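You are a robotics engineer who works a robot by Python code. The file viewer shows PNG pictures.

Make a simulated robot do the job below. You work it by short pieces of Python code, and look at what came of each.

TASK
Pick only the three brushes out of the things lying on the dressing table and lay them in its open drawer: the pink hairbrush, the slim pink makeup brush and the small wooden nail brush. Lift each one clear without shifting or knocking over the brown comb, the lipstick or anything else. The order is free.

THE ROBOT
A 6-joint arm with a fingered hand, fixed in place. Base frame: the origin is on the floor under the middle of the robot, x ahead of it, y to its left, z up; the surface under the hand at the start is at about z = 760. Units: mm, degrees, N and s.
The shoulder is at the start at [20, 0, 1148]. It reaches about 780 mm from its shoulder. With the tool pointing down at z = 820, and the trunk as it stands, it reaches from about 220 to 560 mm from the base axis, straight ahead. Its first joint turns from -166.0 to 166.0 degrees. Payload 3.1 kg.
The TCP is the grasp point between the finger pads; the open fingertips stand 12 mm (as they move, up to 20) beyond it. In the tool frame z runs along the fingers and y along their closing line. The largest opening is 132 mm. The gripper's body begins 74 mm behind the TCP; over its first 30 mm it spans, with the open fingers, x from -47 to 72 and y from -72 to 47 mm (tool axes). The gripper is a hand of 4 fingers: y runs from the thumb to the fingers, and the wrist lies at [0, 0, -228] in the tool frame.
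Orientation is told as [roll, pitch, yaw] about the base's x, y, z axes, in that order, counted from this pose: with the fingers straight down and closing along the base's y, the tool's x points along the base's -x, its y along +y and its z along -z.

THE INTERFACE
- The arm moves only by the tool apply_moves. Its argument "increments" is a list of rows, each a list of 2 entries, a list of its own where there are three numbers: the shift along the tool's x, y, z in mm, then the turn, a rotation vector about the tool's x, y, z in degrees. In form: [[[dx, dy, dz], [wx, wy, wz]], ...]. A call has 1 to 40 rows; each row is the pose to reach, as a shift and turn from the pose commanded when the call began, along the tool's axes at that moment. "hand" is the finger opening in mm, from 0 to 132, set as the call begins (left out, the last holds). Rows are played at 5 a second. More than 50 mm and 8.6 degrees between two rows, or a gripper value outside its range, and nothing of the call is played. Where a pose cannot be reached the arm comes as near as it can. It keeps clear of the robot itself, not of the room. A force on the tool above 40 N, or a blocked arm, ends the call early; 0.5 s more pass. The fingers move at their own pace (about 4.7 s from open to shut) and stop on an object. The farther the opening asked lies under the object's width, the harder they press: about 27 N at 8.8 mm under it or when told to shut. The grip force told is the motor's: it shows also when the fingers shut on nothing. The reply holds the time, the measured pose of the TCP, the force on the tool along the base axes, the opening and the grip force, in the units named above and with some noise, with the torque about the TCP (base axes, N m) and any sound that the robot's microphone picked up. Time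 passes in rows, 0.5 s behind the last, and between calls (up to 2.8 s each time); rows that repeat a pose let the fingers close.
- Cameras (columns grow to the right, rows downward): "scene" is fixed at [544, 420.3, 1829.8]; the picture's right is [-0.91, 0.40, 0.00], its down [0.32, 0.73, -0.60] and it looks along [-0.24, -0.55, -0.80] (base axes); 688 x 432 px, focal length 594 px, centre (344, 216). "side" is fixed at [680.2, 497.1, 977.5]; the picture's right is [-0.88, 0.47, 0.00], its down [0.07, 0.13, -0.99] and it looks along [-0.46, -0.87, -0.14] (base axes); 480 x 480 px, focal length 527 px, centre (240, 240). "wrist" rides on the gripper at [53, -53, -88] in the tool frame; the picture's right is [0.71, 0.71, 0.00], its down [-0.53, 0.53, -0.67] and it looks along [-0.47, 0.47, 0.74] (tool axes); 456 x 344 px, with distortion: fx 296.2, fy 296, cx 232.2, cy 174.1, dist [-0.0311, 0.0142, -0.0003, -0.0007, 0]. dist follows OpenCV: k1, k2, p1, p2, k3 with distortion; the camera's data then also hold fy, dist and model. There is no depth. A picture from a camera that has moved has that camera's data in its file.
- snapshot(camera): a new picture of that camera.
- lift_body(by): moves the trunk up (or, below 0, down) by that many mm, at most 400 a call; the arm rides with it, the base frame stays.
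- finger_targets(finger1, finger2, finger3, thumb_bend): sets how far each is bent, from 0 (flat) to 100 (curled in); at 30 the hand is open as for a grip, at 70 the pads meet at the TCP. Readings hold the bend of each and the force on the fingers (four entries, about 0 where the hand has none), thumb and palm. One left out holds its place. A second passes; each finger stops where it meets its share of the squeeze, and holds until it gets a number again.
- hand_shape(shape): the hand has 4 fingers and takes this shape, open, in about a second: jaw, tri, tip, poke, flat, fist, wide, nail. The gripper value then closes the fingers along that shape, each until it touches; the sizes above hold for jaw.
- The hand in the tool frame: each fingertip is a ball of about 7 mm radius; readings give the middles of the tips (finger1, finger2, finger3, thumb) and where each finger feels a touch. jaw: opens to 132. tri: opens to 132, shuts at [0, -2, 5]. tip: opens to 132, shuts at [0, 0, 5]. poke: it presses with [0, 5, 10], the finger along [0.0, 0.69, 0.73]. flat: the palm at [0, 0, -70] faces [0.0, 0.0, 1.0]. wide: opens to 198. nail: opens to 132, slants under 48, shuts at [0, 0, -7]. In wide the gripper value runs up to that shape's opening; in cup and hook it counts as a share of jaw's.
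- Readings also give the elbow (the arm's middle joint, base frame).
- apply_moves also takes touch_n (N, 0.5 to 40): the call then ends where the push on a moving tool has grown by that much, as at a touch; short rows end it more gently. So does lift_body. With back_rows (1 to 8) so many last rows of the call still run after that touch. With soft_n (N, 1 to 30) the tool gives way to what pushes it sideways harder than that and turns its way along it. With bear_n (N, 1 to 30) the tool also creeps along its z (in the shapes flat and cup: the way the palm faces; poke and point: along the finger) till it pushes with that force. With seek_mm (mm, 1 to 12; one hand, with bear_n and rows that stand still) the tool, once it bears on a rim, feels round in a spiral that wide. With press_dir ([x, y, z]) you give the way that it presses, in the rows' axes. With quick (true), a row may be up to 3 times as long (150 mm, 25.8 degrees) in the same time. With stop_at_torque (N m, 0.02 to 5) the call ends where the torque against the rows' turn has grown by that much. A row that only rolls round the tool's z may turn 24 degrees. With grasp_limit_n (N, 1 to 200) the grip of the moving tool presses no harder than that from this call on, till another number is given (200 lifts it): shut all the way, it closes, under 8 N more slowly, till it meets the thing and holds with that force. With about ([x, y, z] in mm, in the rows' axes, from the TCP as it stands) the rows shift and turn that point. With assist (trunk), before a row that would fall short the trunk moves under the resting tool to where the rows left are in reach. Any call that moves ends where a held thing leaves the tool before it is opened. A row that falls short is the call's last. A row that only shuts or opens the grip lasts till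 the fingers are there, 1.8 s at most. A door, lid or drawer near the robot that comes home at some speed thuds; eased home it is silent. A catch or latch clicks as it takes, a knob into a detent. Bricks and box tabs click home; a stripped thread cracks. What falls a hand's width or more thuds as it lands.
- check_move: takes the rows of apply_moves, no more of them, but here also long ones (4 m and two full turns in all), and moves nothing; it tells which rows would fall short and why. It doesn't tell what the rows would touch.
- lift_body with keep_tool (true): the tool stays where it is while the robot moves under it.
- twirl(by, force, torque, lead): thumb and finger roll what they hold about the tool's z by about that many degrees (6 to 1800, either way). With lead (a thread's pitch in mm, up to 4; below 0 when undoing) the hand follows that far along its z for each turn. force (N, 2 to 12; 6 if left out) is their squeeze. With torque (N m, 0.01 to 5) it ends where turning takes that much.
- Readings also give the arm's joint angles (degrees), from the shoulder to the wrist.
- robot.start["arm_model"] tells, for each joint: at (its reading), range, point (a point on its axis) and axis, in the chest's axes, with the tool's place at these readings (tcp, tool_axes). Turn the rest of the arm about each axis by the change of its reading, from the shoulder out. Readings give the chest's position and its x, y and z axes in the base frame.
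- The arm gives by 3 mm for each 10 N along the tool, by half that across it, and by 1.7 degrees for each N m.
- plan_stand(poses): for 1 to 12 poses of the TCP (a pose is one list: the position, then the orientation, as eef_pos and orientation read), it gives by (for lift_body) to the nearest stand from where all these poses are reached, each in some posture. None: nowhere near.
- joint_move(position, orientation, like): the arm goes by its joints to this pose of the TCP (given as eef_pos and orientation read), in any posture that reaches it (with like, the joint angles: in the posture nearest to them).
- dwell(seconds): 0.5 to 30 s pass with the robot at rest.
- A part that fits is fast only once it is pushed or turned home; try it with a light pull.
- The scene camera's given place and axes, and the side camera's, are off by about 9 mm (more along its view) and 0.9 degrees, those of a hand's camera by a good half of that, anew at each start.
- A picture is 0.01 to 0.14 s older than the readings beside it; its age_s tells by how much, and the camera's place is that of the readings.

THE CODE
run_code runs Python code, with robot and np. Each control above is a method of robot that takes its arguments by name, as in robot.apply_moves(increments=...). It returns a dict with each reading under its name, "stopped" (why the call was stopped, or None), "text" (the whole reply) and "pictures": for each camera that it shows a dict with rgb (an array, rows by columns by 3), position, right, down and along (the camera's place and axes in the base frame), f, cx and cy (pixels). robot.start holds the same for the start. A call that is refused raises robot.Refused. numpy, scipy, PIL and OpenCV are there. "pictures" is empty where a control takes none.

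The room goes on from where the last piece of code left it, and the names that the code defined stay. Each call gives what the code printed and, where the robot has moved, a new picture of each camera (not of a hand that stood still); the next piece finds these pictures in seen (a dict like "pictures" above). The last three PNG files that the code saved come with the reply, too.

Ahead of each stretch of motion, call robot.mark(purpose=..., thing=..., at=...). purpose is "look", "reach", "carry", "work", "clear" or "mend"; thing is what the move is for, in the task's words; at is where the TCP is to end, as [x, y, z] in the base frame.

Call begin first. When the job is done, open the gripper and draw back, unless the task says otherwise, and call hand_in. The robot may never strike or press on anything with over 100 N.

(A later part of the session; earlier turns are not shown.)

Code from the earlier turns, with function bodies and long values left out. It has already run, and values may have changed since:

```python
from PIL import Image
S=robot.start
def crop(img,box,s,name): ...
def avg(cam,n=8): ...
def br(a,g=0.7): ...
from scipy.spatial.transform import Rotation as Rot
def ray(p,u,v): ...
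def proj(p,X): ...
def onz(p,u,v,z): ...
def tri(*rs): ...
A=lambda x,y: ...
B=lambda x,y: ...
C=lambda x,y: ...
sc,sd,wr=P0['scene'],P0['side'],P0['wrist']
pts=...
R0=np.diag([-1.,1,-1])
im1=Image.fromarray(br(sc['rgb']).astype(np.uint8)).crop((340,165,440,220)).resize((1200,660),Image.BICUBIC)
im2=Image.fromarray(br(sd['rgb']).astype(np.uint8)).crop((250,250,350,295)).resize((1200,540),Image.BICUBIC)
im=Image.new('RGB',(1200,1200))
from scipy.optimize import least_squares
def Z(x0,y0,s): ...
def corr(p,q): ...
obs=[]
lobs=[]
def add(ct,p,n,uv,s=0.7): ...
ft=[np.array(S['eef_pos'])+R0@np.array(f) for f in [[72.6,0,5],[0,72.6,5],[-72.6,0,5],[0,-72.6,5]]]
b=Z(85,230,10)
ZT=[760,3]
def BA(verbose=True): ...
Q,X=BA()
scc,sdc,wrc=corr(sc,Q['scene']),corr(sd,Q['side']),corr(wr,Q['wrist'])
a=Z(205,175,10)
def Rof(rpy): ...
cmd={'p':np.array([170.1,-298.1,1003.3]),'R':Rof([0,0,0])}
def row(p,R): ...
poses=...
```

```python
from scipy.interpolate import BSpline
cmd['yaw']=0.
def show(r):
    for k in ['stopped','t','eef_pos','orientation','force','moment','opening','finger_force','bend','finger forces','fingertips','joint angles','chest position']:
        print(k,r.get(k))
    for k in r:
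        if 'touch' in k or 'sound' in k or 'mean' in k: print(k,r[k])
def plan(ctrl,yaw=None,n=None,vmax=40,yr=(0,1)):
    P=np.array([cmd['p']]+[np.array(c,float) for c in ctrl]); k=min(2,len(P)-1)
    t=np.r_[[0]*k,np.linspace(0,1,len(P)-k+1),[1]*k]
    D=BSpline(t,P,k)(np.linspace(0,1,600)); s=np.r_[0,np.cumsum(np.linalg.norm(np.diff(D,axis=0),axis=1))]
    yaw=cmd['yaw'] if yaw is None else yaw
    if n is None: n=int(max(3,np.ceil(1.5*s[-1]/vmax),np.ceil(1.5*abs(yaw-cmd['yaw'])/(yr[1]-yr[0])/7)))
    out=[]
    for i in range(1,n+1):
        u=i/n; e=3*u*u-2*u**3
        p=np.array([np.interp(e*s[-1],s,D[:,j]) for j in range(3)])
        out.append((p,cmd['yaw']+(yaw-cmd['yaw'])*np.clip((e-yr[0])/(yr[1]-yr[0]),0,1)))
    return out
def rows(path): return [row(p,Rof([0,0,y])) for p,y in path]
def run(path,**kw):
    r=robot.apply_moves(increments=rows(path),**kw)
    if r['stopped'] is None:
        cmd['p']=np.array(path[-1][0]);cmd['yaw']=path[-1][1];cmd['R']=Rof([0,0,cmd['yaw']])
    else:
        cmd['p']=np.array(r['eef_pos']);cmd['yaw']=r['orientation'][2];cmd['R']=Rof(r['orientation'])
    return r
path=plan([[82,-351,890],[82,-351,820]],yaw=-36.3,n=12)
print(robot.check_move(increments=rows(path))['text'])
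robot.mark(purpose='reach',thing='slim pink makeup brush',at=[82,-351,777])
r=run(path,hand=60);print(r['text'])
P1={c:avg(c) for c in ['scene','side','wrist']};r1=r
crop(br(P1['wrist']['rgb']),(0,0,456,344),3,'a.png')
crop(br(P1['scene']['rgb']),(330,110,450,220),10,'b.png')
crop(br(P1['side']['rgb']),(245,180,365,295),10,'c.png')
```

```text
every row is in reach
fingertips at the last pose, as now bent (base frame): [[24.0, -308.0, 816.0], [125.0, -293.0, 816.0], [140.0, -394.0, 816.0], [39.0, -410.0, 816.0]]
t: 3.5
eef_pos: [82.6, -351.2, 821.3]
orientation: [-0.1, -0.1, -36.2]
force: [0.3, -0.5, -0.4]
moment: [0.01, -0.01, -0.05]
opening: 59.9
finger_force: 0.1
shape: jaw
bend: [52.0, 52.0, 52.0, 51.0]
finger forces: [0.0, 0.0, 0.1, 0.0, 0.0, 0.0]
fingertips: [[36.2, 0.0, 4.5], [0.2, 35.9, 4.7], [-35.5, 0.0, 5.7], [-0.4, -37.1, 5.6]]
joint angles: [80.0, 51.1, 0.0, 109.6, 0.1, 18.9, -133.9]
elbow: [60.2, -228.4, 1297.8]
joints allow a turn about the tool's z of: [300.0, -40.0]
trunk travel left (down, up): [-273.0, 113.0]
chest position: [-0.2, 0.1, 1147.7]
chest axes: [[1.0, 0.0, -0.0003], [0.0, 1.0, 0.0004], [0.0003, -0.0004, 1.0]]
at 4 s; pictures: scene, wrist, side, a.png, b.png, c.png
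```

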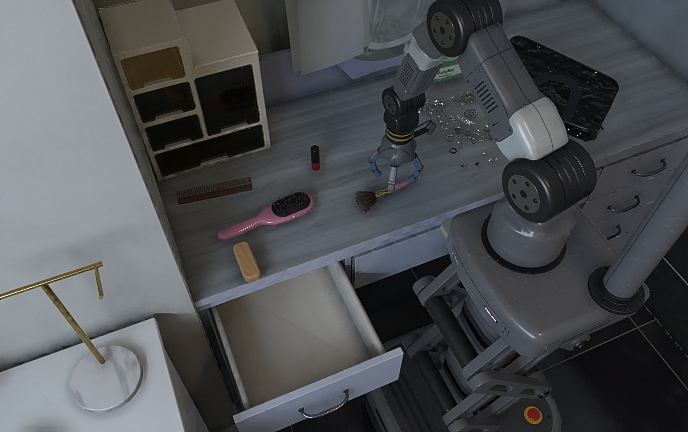

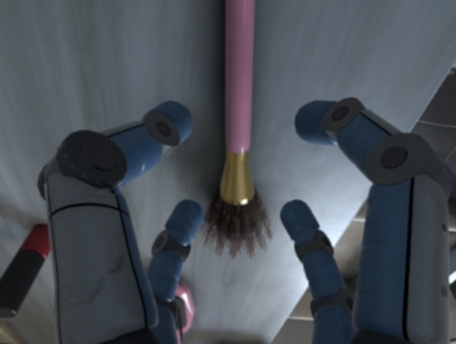

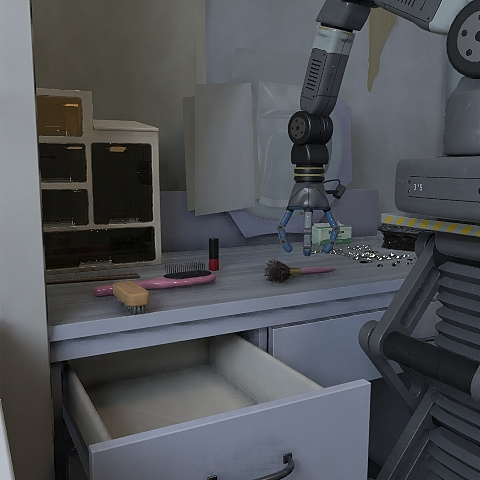

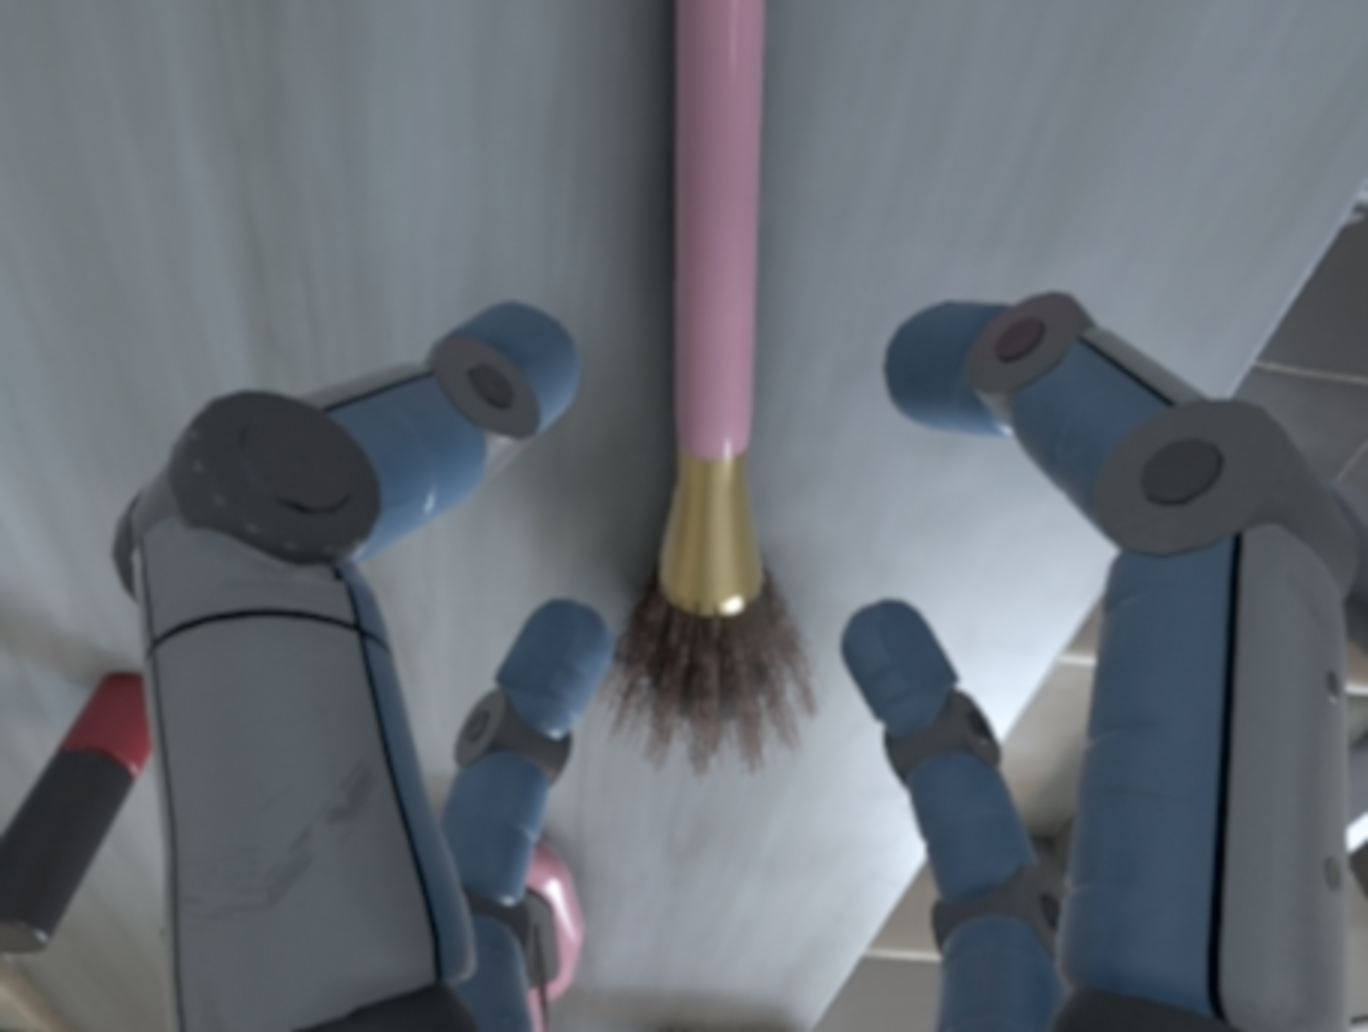

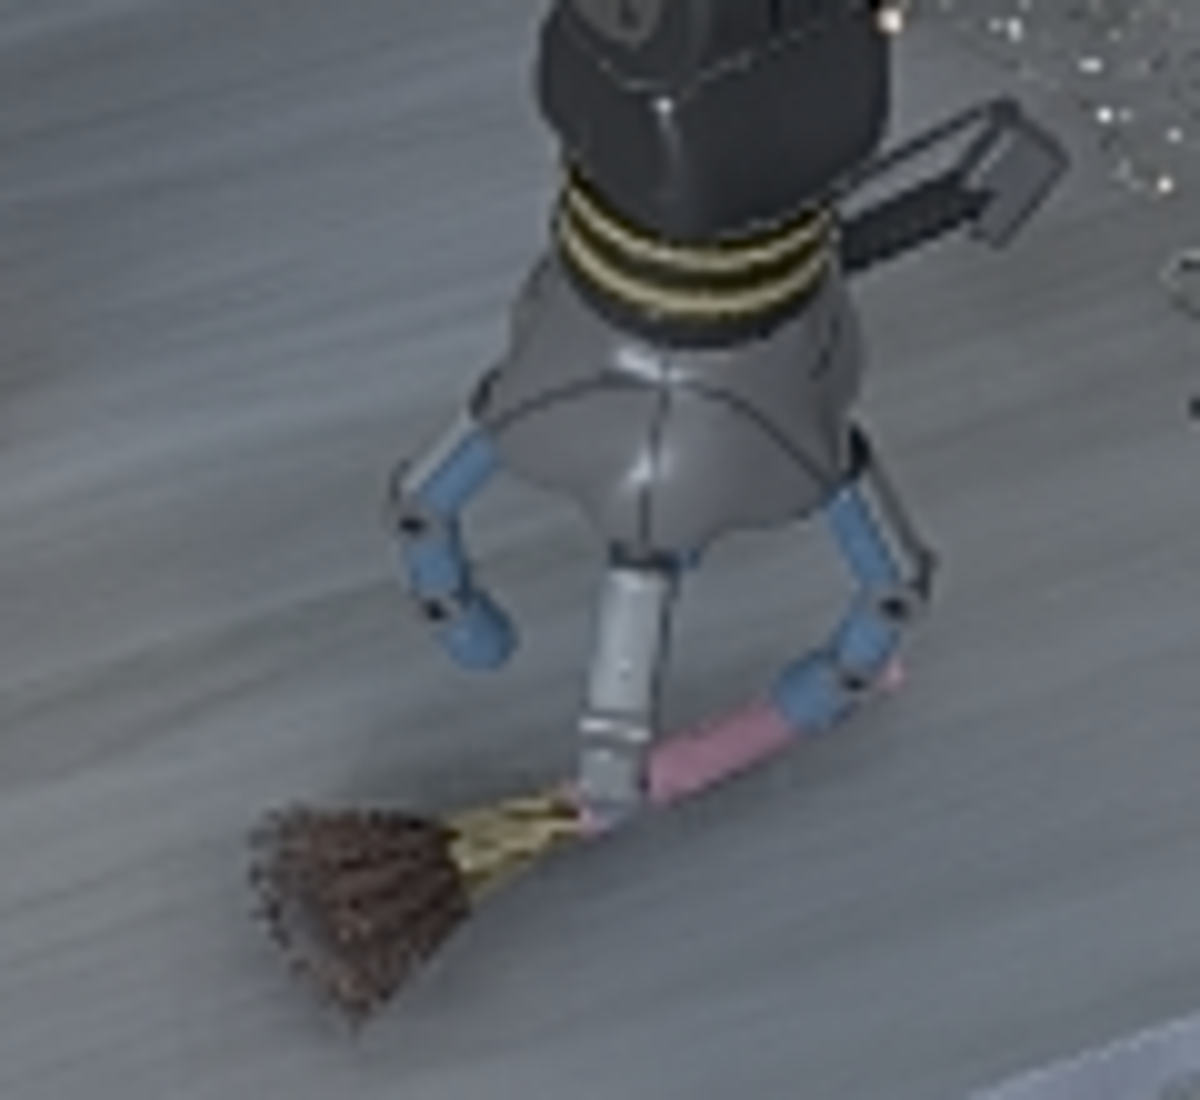

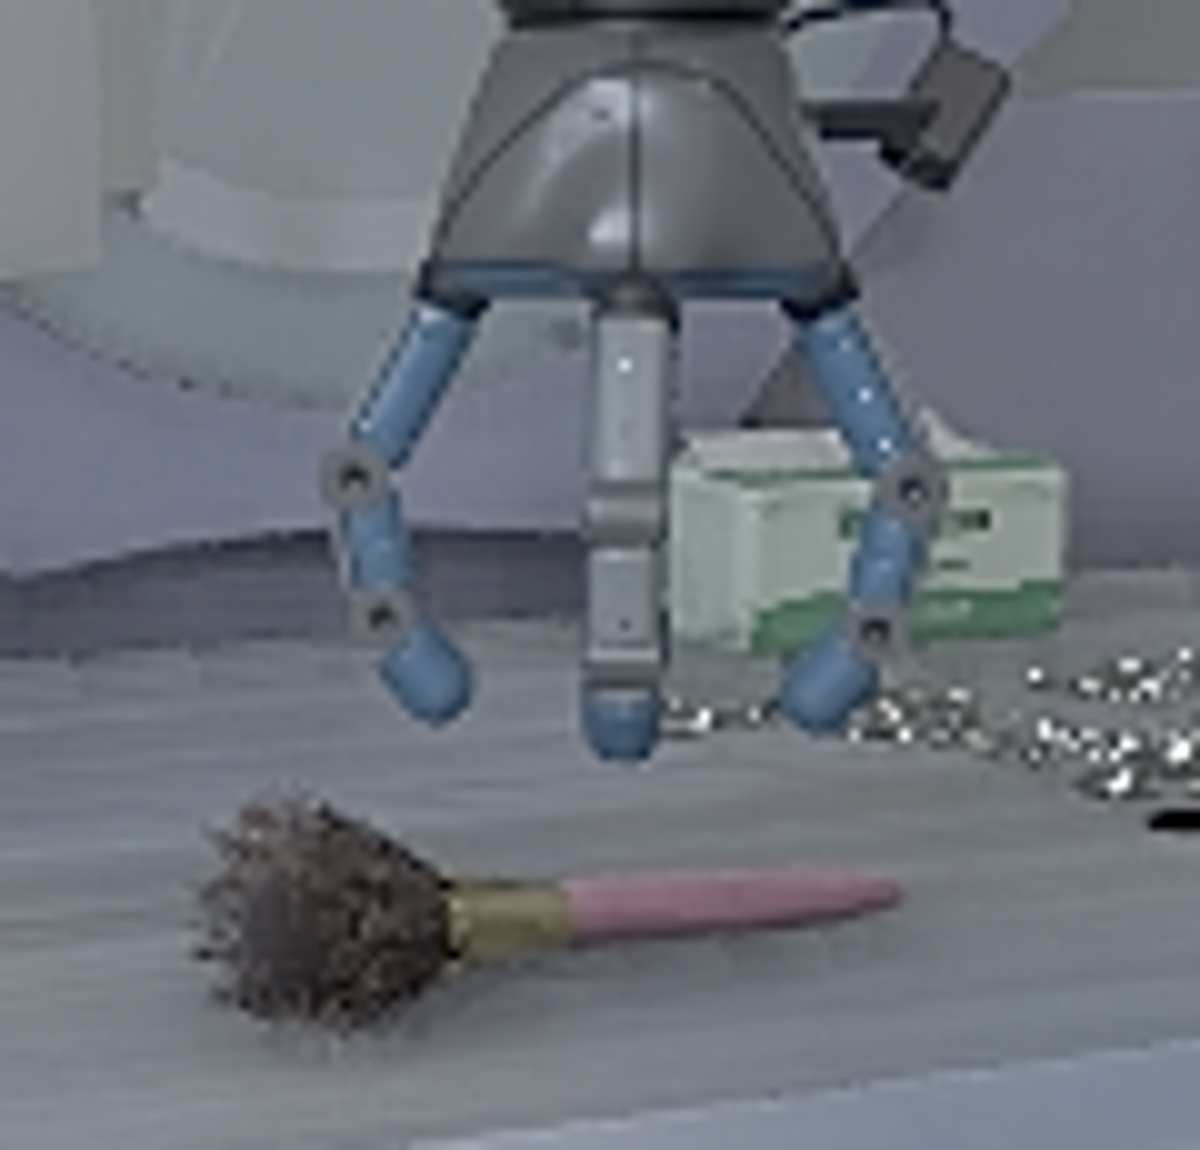

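```python
def avg(cam,n=6):
    ps=[robot.snapshot(camera=cam)['pictures'][cam] for i in range(n)]
    p=dict(ps[0]); p['rgb']=np.mean([q['rgb'].astype(float) for q in ps],0)
    for k in ['position','right','down','along']: p[k]=np.mean([q[k] for q in ps],0)
    return p
w1=avg('wrist');print(w1['position'],P1['wrist']['position'], cmd['p']+cmd['R']@[53,-53,-88])
sn=robot.snapshot(camera='wrist');print(sn['text'])
tp=np.array([82.3,-351.1,820.8])
ft=[tp+cmd['R']@np.array(f) for f in [[36.2,0,5],[0,36.2,5],[-36,0,5],[0,-37,5]]]
b=Z(245,180,10);a=Z(330,110,10)
for i,uv in enumerate([(813,700),(620,730),(440,690)]): add('side',sd,ft[i],b(*uv),.5)
for i,uv in [(0,(800,705)),(2,(488,642))]: add('scene',sc,ft[i],a(*uv),.5)
for i,uv in enumerate([(948,364),(886,643),(570,642),(515,364)]): add('wrist',w1,ft[i],C(*uv),2.5)
add('wrist',w1,'mk j',C(713,428),2);add('wrist',w1,'mk h',C(712,575),2)
add('wrist',w1,'lip bot',C(132,692),3);add('wrist',w1,'lip top',C(5,935),3)
for uv in [C(1360,198),C(1060,660),C(812,1028)]: lobs.append(('wrist',w1,uv))
Q,X=BA()
wc=corr(w1,Q['wrist'])
print([proj(wc,f)*3+1.5 for f in ft])
print(onz(wc,*C(721,5),770),onz(wc,*C(677,5),770),onz(wc,*C(765,5),770),onz(wc,*C(713,428),773.6),onz(wc,*C(712,575),775.5))
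```

```text
[   8.9 -362.8  908.5] [   8.9 -362.8  908.5] [   7.9 -362.3  908. ]
taken
cost 19.42061939121733 135 table z, edge y, slope [ 761.5 -247.6] 0.0018
scene [-3.51, -0.83, 4.47, 0.45, 0.08, -0.61]
side [-0.57, -4.49, 9.81, 0.1, 0.0, -0.17]
wrist [-3.57, -6.44, -7.21, 0.08, 0.03, -0.0]
comb c [ 379.6 -486.3  763.9]
front L top inner [578.  -17.2 701.6]
front L top outer [579.   -3.1 702.7]
front R top inner [224.2 -17.3 702.5]
front R top outer [225.2  -4.3 702.7]
lip bot [ 218.7 -492.7  761.7]
lip top [ 219.4 -491.1  828.6]
mk h [ 129.3 -344.2  777.2]
mk j [  96.4 -350.5  773.8]
mk tip [   2.8 -363.5  767.6]
nb far [ 455.5 -330.1  794.1]
nb near [ 456.1 -242.   794. ]
org [ 296.8 -598.1  762.5]
[array([942.2, 368.3]), array([883. , 641.6]), array([566. , 639.2]), array([519.7, 361.7])]
[  27.4 -361.   770. ] [  28.4 -367.1  770. ] [  26.5 -355.   770. ] [  96.4 -350.6  773.6] [ 133.1 -344.7  775.5]
at 4 s; pictures: none, as the robot has not moved
```

```python
robot.mark(purpose='reach',thing='slim pink makeup brush',at=[81,-352.7,776.5])
r=run(plan([[80.8,-352.7,776.5]],yaw=-36.5,n=4),hand=46);print(r['eef_pos'],r['force'],r['stopped'],r['finger forces'])
if r['stopped'] is None and abs(r['force'][2])<3:
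    r=run([(cmd['p'],cmd['yaw'])],hand=0,grasp_limit_n=10);print(r['text'])
def look(sb,db,s=8):
    global PL
    PL={c:avg(c,4) for c in ['scene','side','wrist']}
    crop(br(PL['wrist']['rgb']),(0,0,456,344),3,'a.png')
    crop(br(PL['scene']['rgb']),sb,s,'b.png')
    crop(br(PL['side']['rgb']),db,s,'c.png')
look((330,120,450,230),(245,200,365,300))
```

```text
[81.4, -353.3, 776.3] [-0.2, 0.5, 0.2] None [0.0, 0.0, 0.0, 0.0, 0.0, 0.1]
t: 6.2
eef_pos: [81.4, -353.0, 776.5]
orientation: [-0.1, -0.1, -36.7]
force: [-1.3, 0.0, -0.4]
mean force: [0.11, -0.02, 0.3]
moment: [-0.02, 0.04, 0.01]
opening: 20.5
finger_force: 10.0
shape: jaw
bend: [65.0, 65.0, 65.0, 64.0]
finger forces: [6.6, 6.9, 6.9, 0.1, 6.6, 0.0]
fingertips: [[15.3, 0.2, 4.0], [-0.1, 16.2, 4.6], [-16.0, 0.0, 5.3], [0.2, -14.7, 4.1]]
touch: [[12.6, -3.5, 6.4], [-3.0, 12.5, 5.0], [-11.4, 3.7, 5.4], [3.3, -11.6, 5.2]]
joint angles: [80.1, 59.6, 0.0, 105.2, 0.0, 15.1, -133.4]
elbow: [62.2, -248.9, 1257.9]
joints allow a turn about the tool's z of: [300.0, -40.0]
trunk travel left (down, up): [-273.0, 113.0]
chest position: [-0.4, -1.2, 1147.3]
chest axes: [[1.0, 0.0, -0.0003], [0.0, 1.0, 0.0005], [0.0003, -0.0005, 1.0]]
at 6 s; pictures: scene, wrist, side, a.png, b.png, c.png
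```

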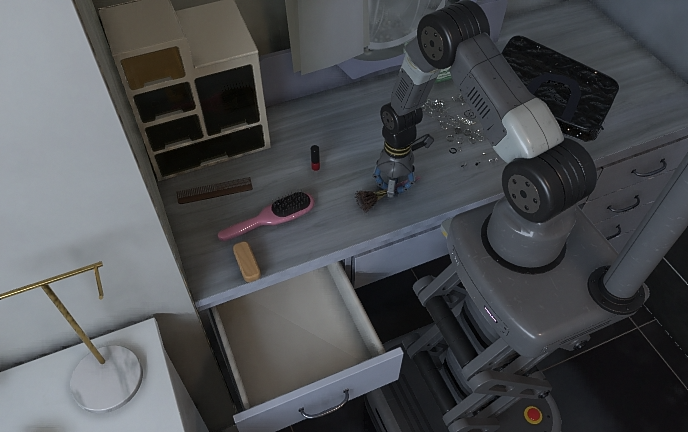

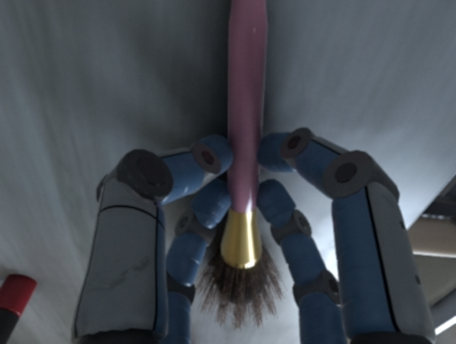

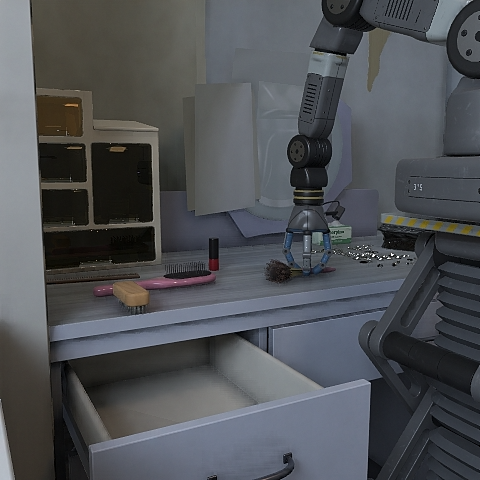

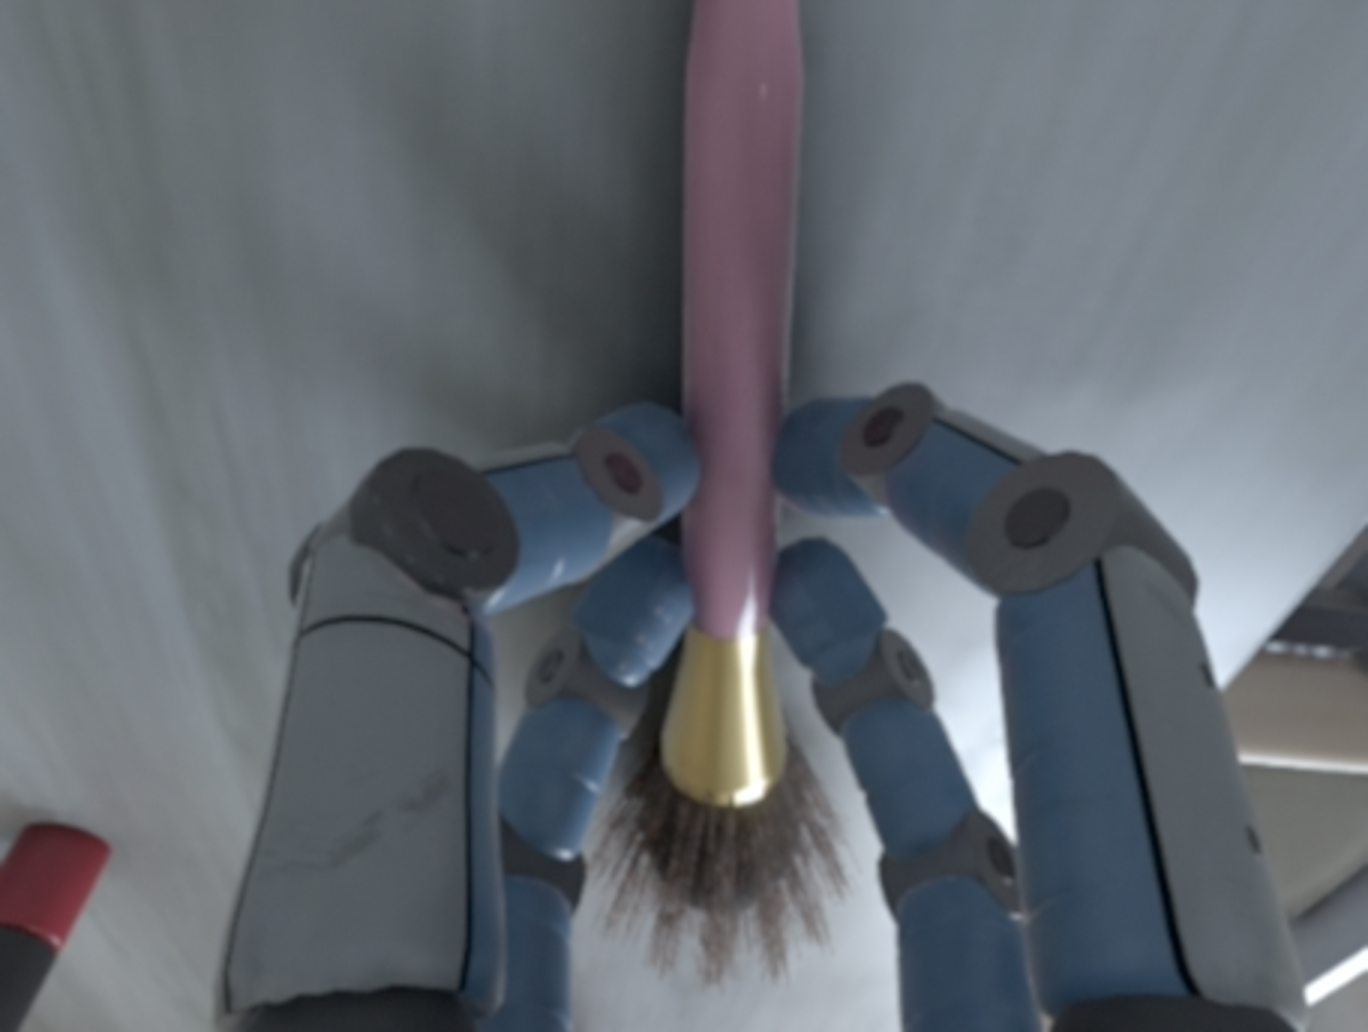

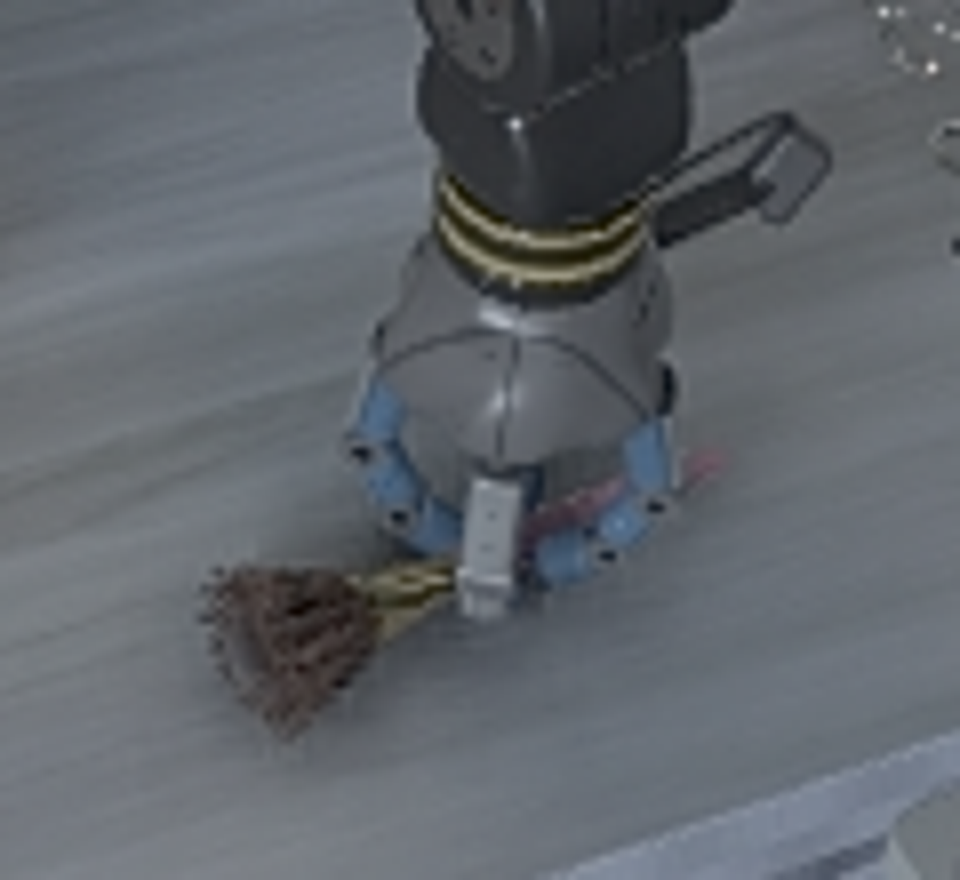

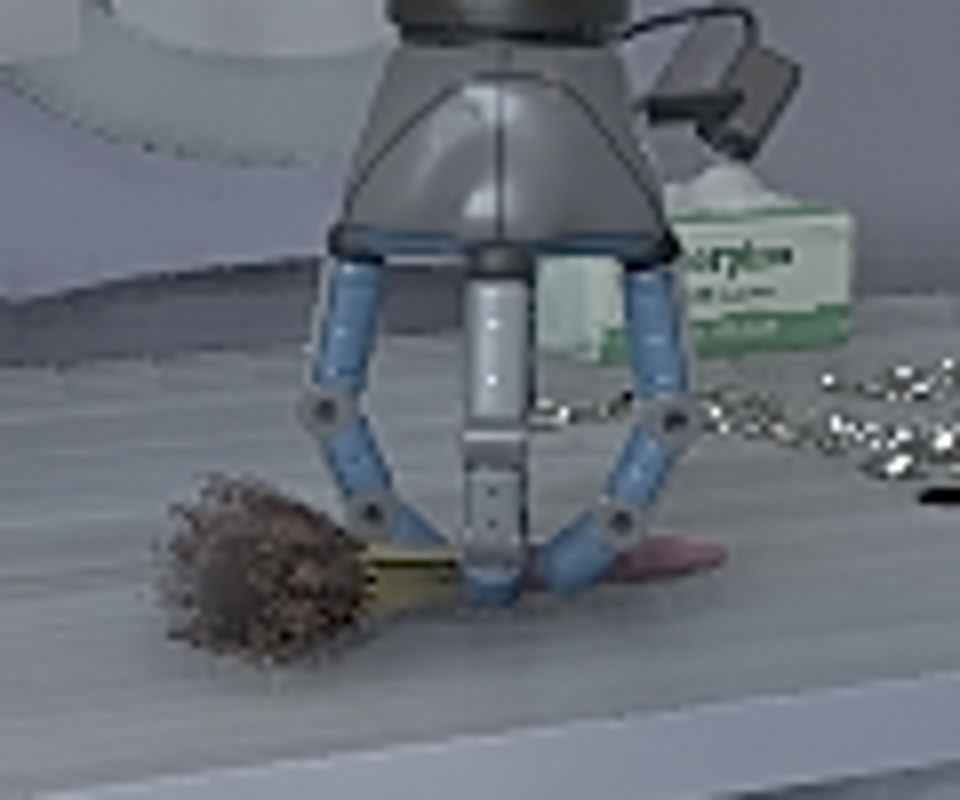

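```python
w2=PL['wrist']
add('wrist',w2,'mk j',C(731,615),2.5);add('wrist',w2,'lip bot',C(68,845),3)
path=plan([[81,-352.7,820],[110,-335,865],[428,-93,850],[428,-93,720],[428,-93,645]],yaw=-45,vmax=42,yr=(.15,.7))
print(len(path),robot.check_move(increments=rows(path+[(np.array([428,-93,595]),-45)]))['text'])
robot.mark(purpose='carry',thing='slim pink makeup brush',at=[428,-93,603])
r=run(path);print(r['text'])
look((190,230,410,432),(40,280,380,480),4)
```

```text
24 every row is in reach
fingertips at the last pose, as now bent (base frame): [[417.0, -82.0, 592.0], [440.0, -82.0, 591.0], [440.0, -104.0, 591.0], [418.0, -104.0, 592.0]]
t: 11.4
eef_pos: [428.2, -91.9, 645.6]
orientation: [-0.4, -0.1, -44.8]
force: [-0.6, 0.0, -0.7]
moment: [0.0, 0.01, 0.02]
opening: 20.4
finger_force: 9.6
shape: jaw
bend: [65.0, 65.0, 65.0, 64.0]
finger forces: [7.0, 9.2, 8.6, 0.0, 7.5, 0.1]
fingertips: [[14.7, 0.6, 4.2], [-0.8, 16.0, 4.0], [-16.8, -0.1, 4.0], [0.2, -14.7, 4.1]]
touch: [[11.9, -3.1, 5.8], [-2.8, 13.4, 4.1], [-13.0, 3.1, 4.0], [3.8, -12.0, 6.2]]
joint angles: [12.7, 91.9, 0.0, 63.0, -0.5, 25.1, -57.3]
elbow: [288.9, -59.4, 1106.8]
joints allow a turn about the tool's z of: [230.0, -110.0]
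trunk travel left (down, up): [-273.0, 113.0]
chest position: [1.1, -0.1, 1146.5]
chest axes: [[1.0, 0.0, -0.0014], [0.0, 1.0, -0.0004], [0.0014, 0.0004, 1.0]]
at 11 s; pictures: scene, wrist, side, a.png, b.png, c.png
```

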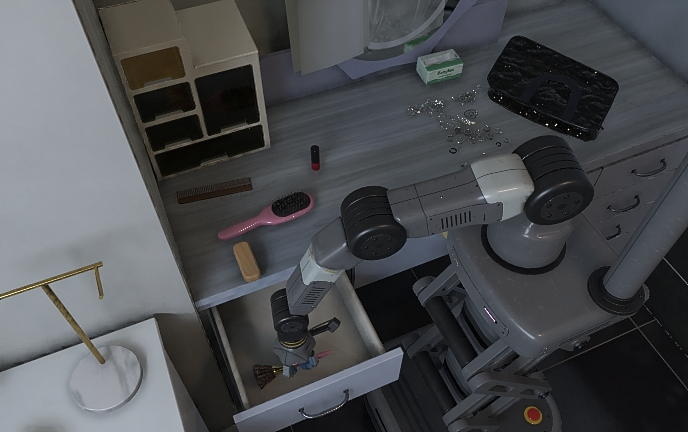

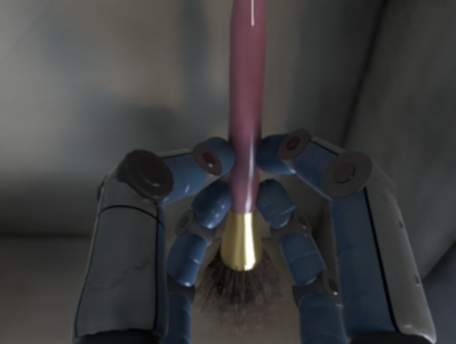

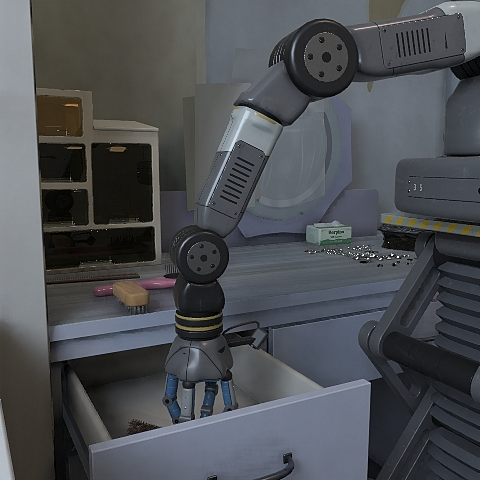

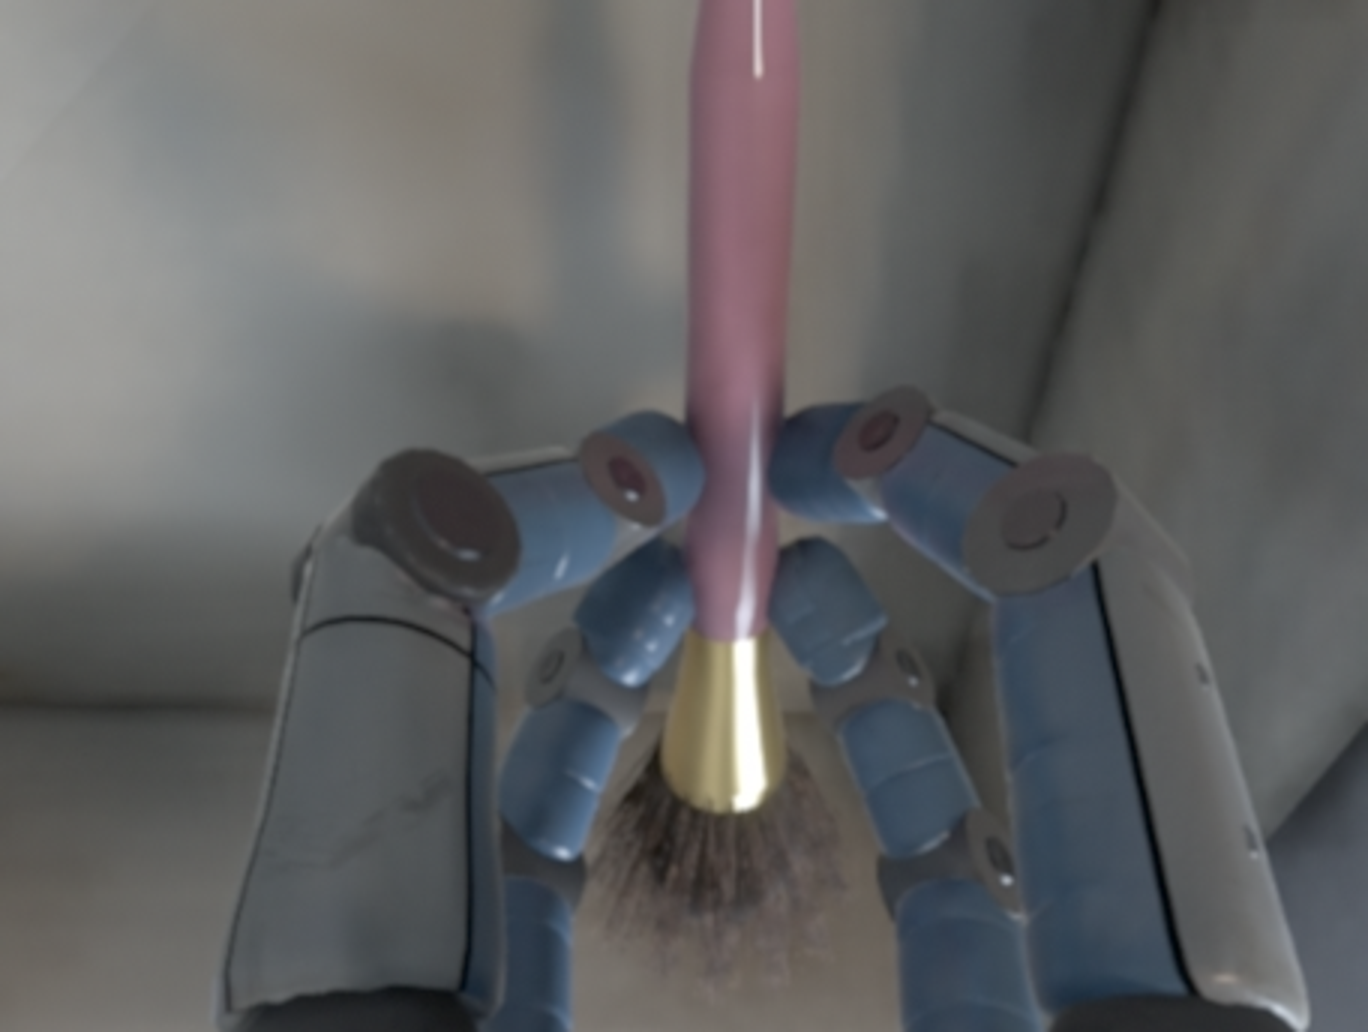

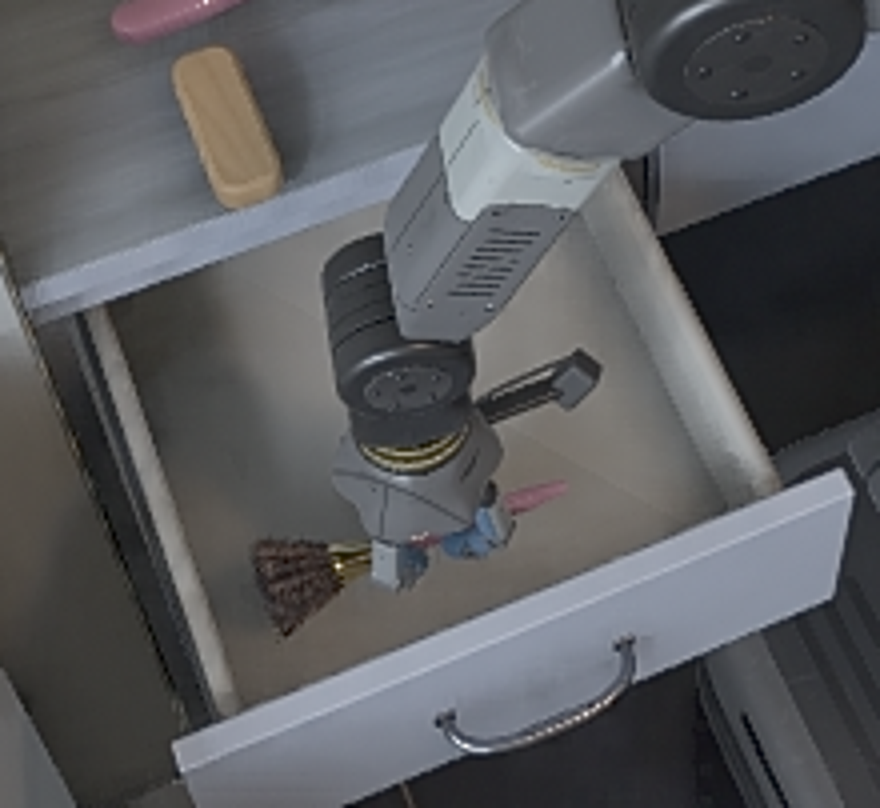

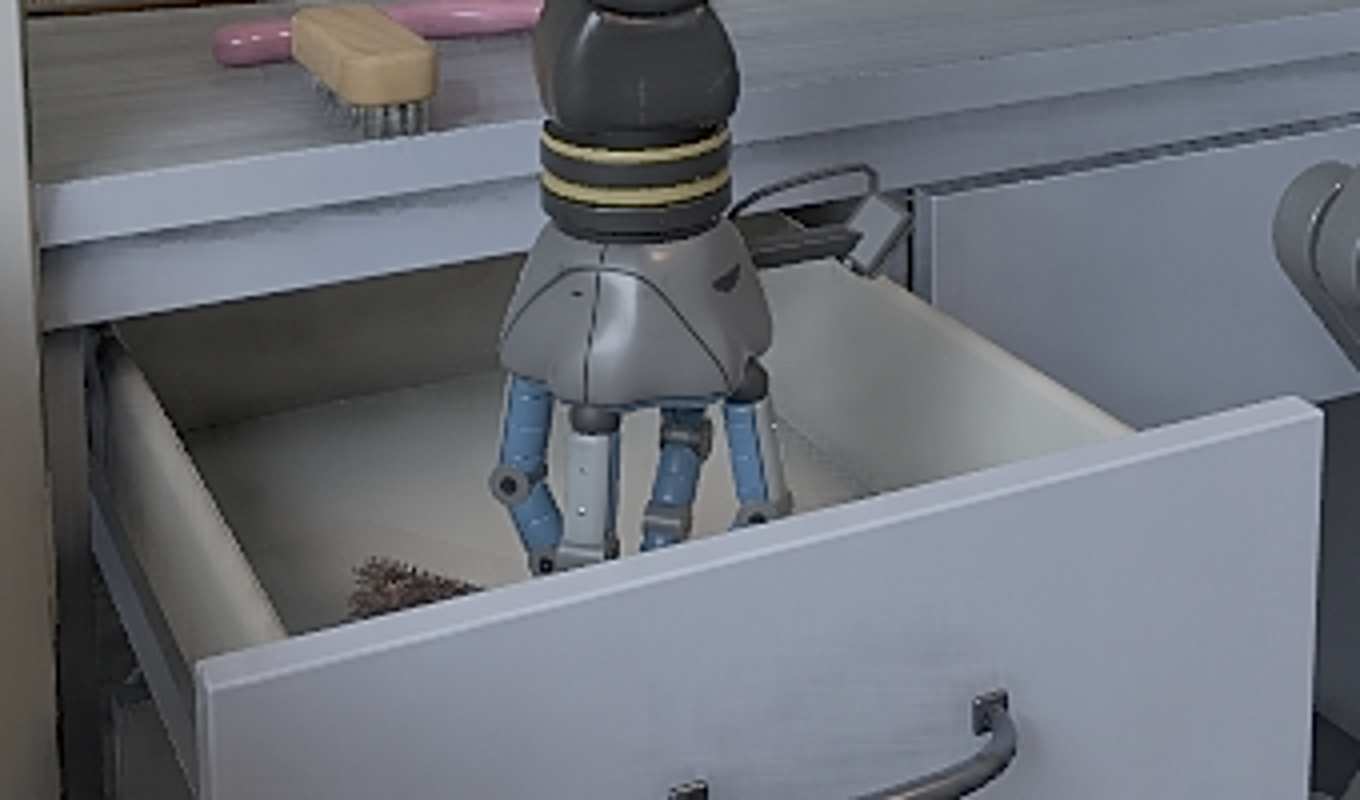

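```python
w3=PL['wrist'];wc=corr(w3,Q['wrist']);w0c=corr(wr,Q['wrist'])
print(tri(ray(wc,*C(945,712)),ray(w0c,*C(612,597))))
for z in (580,585,590,595): print(z,onz(wc,*C(100,708),z),onz(wc,*C(1155,5),z),onz(wc,*C(1035,400),z),onz(w0c,*C(612,597),z),onz(corr(sd,Q['side']),*B(910,732),z),onz(corr(sc,Q['scene']),*A(885,945),z))
```

```text
(array([547.3, -29.2, 582.9]), [3.7, 3.7])
580 [ 555.7 -271.1  580. ] [374.2 -25.  580. ] [447.6 -25.5 580. ] [546.7 -31.5 580. ] [ 253.7 -245.6  580. ] [259.1 -71.  580. ]
585 [ 548.9 -265.4  585. ] [373.2 -27.3 585. ] [444.2 -27.7 585. ] [542.5 -34.7 585. ] [ 259.  -236.4  585. ] [260.2 -69.1 585. ]
590 [ 542.1 -259.8  590. ] [372.3 -29.5 590. ] [440.9 -30.  590. ] [538.3 -38.  590. ] [ 264.3 -227.3  590. ] [261.4 -67.1 590. ]
595 [ 535.3 -254.1  595. ] [371.3 -31.8 595. ] [437.6 -32.2 595. ] [534.1 -41.2 595. ] [ 269.5 -218.1  595. ] [262.5 -65.2 595. ]
at 11 s; pictures: none, as the robot has not moved
```

```python
zs=[635,625,615,610,607,605,603.5,602,600.5,599,597.5,596]
r=run([(np.array([428,-93,z]),-45) for z in zs],touch_n=1.5);print(r['text'])
look((190,230,410,432),(40,280,380,480),4)
```

```text
t: 14.7
eef_pos: [428.5, -93.2, 602.1]
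orientation: [-0.4, 0.0, -44.8]
force: [0.4, -0.1, 1.5]
moment: [0.01, 0.08, -0.02]
opening: 20.0
finger_force: 10.2
shape: jaw
bend: [65.0, 65.0, 65.0, 64.0]
finger forces: [8.2, 9.0, 8.8, 0.0, 8.4, 0.0]
fingertips: [[14.7, 0.6, 4.2], [-0.8, 16.0, 4.0], [-16.8, -0.1, 4.0], [-0.2, -15.3, 4.9]]
touch: [[11.8, -3.2, 5.5], [-2.2, 12.9, 3.7], [-13.2, 2.9, 4.5], [2.7, -11.7, 5.5]]
joint angles: [12.7, 103.4, 0.0, 47.7, -0.5, 28.9, -57.4]
elbow: [272.7, -55.6, 1052.9]
joints allow a turn about the tool's z of: [230.0, -110.0]
trunk travel left (down, up): [-273.0, 113.0]
chest position: [1.0, -0.1, 1146.5]
chest axes: [[1.0, 0.0, -0.0013], [0.0, 1.0, -0.0004], [0.0013, 0.0004, 1.0]]
stopped in row 11: the force on the tool changed by as much as was asked; the commanded pose now lies on the row's line, as far along as the tool got
at 15 s; pictures: scene, wrist, side, a.png, b.png, c.png
```

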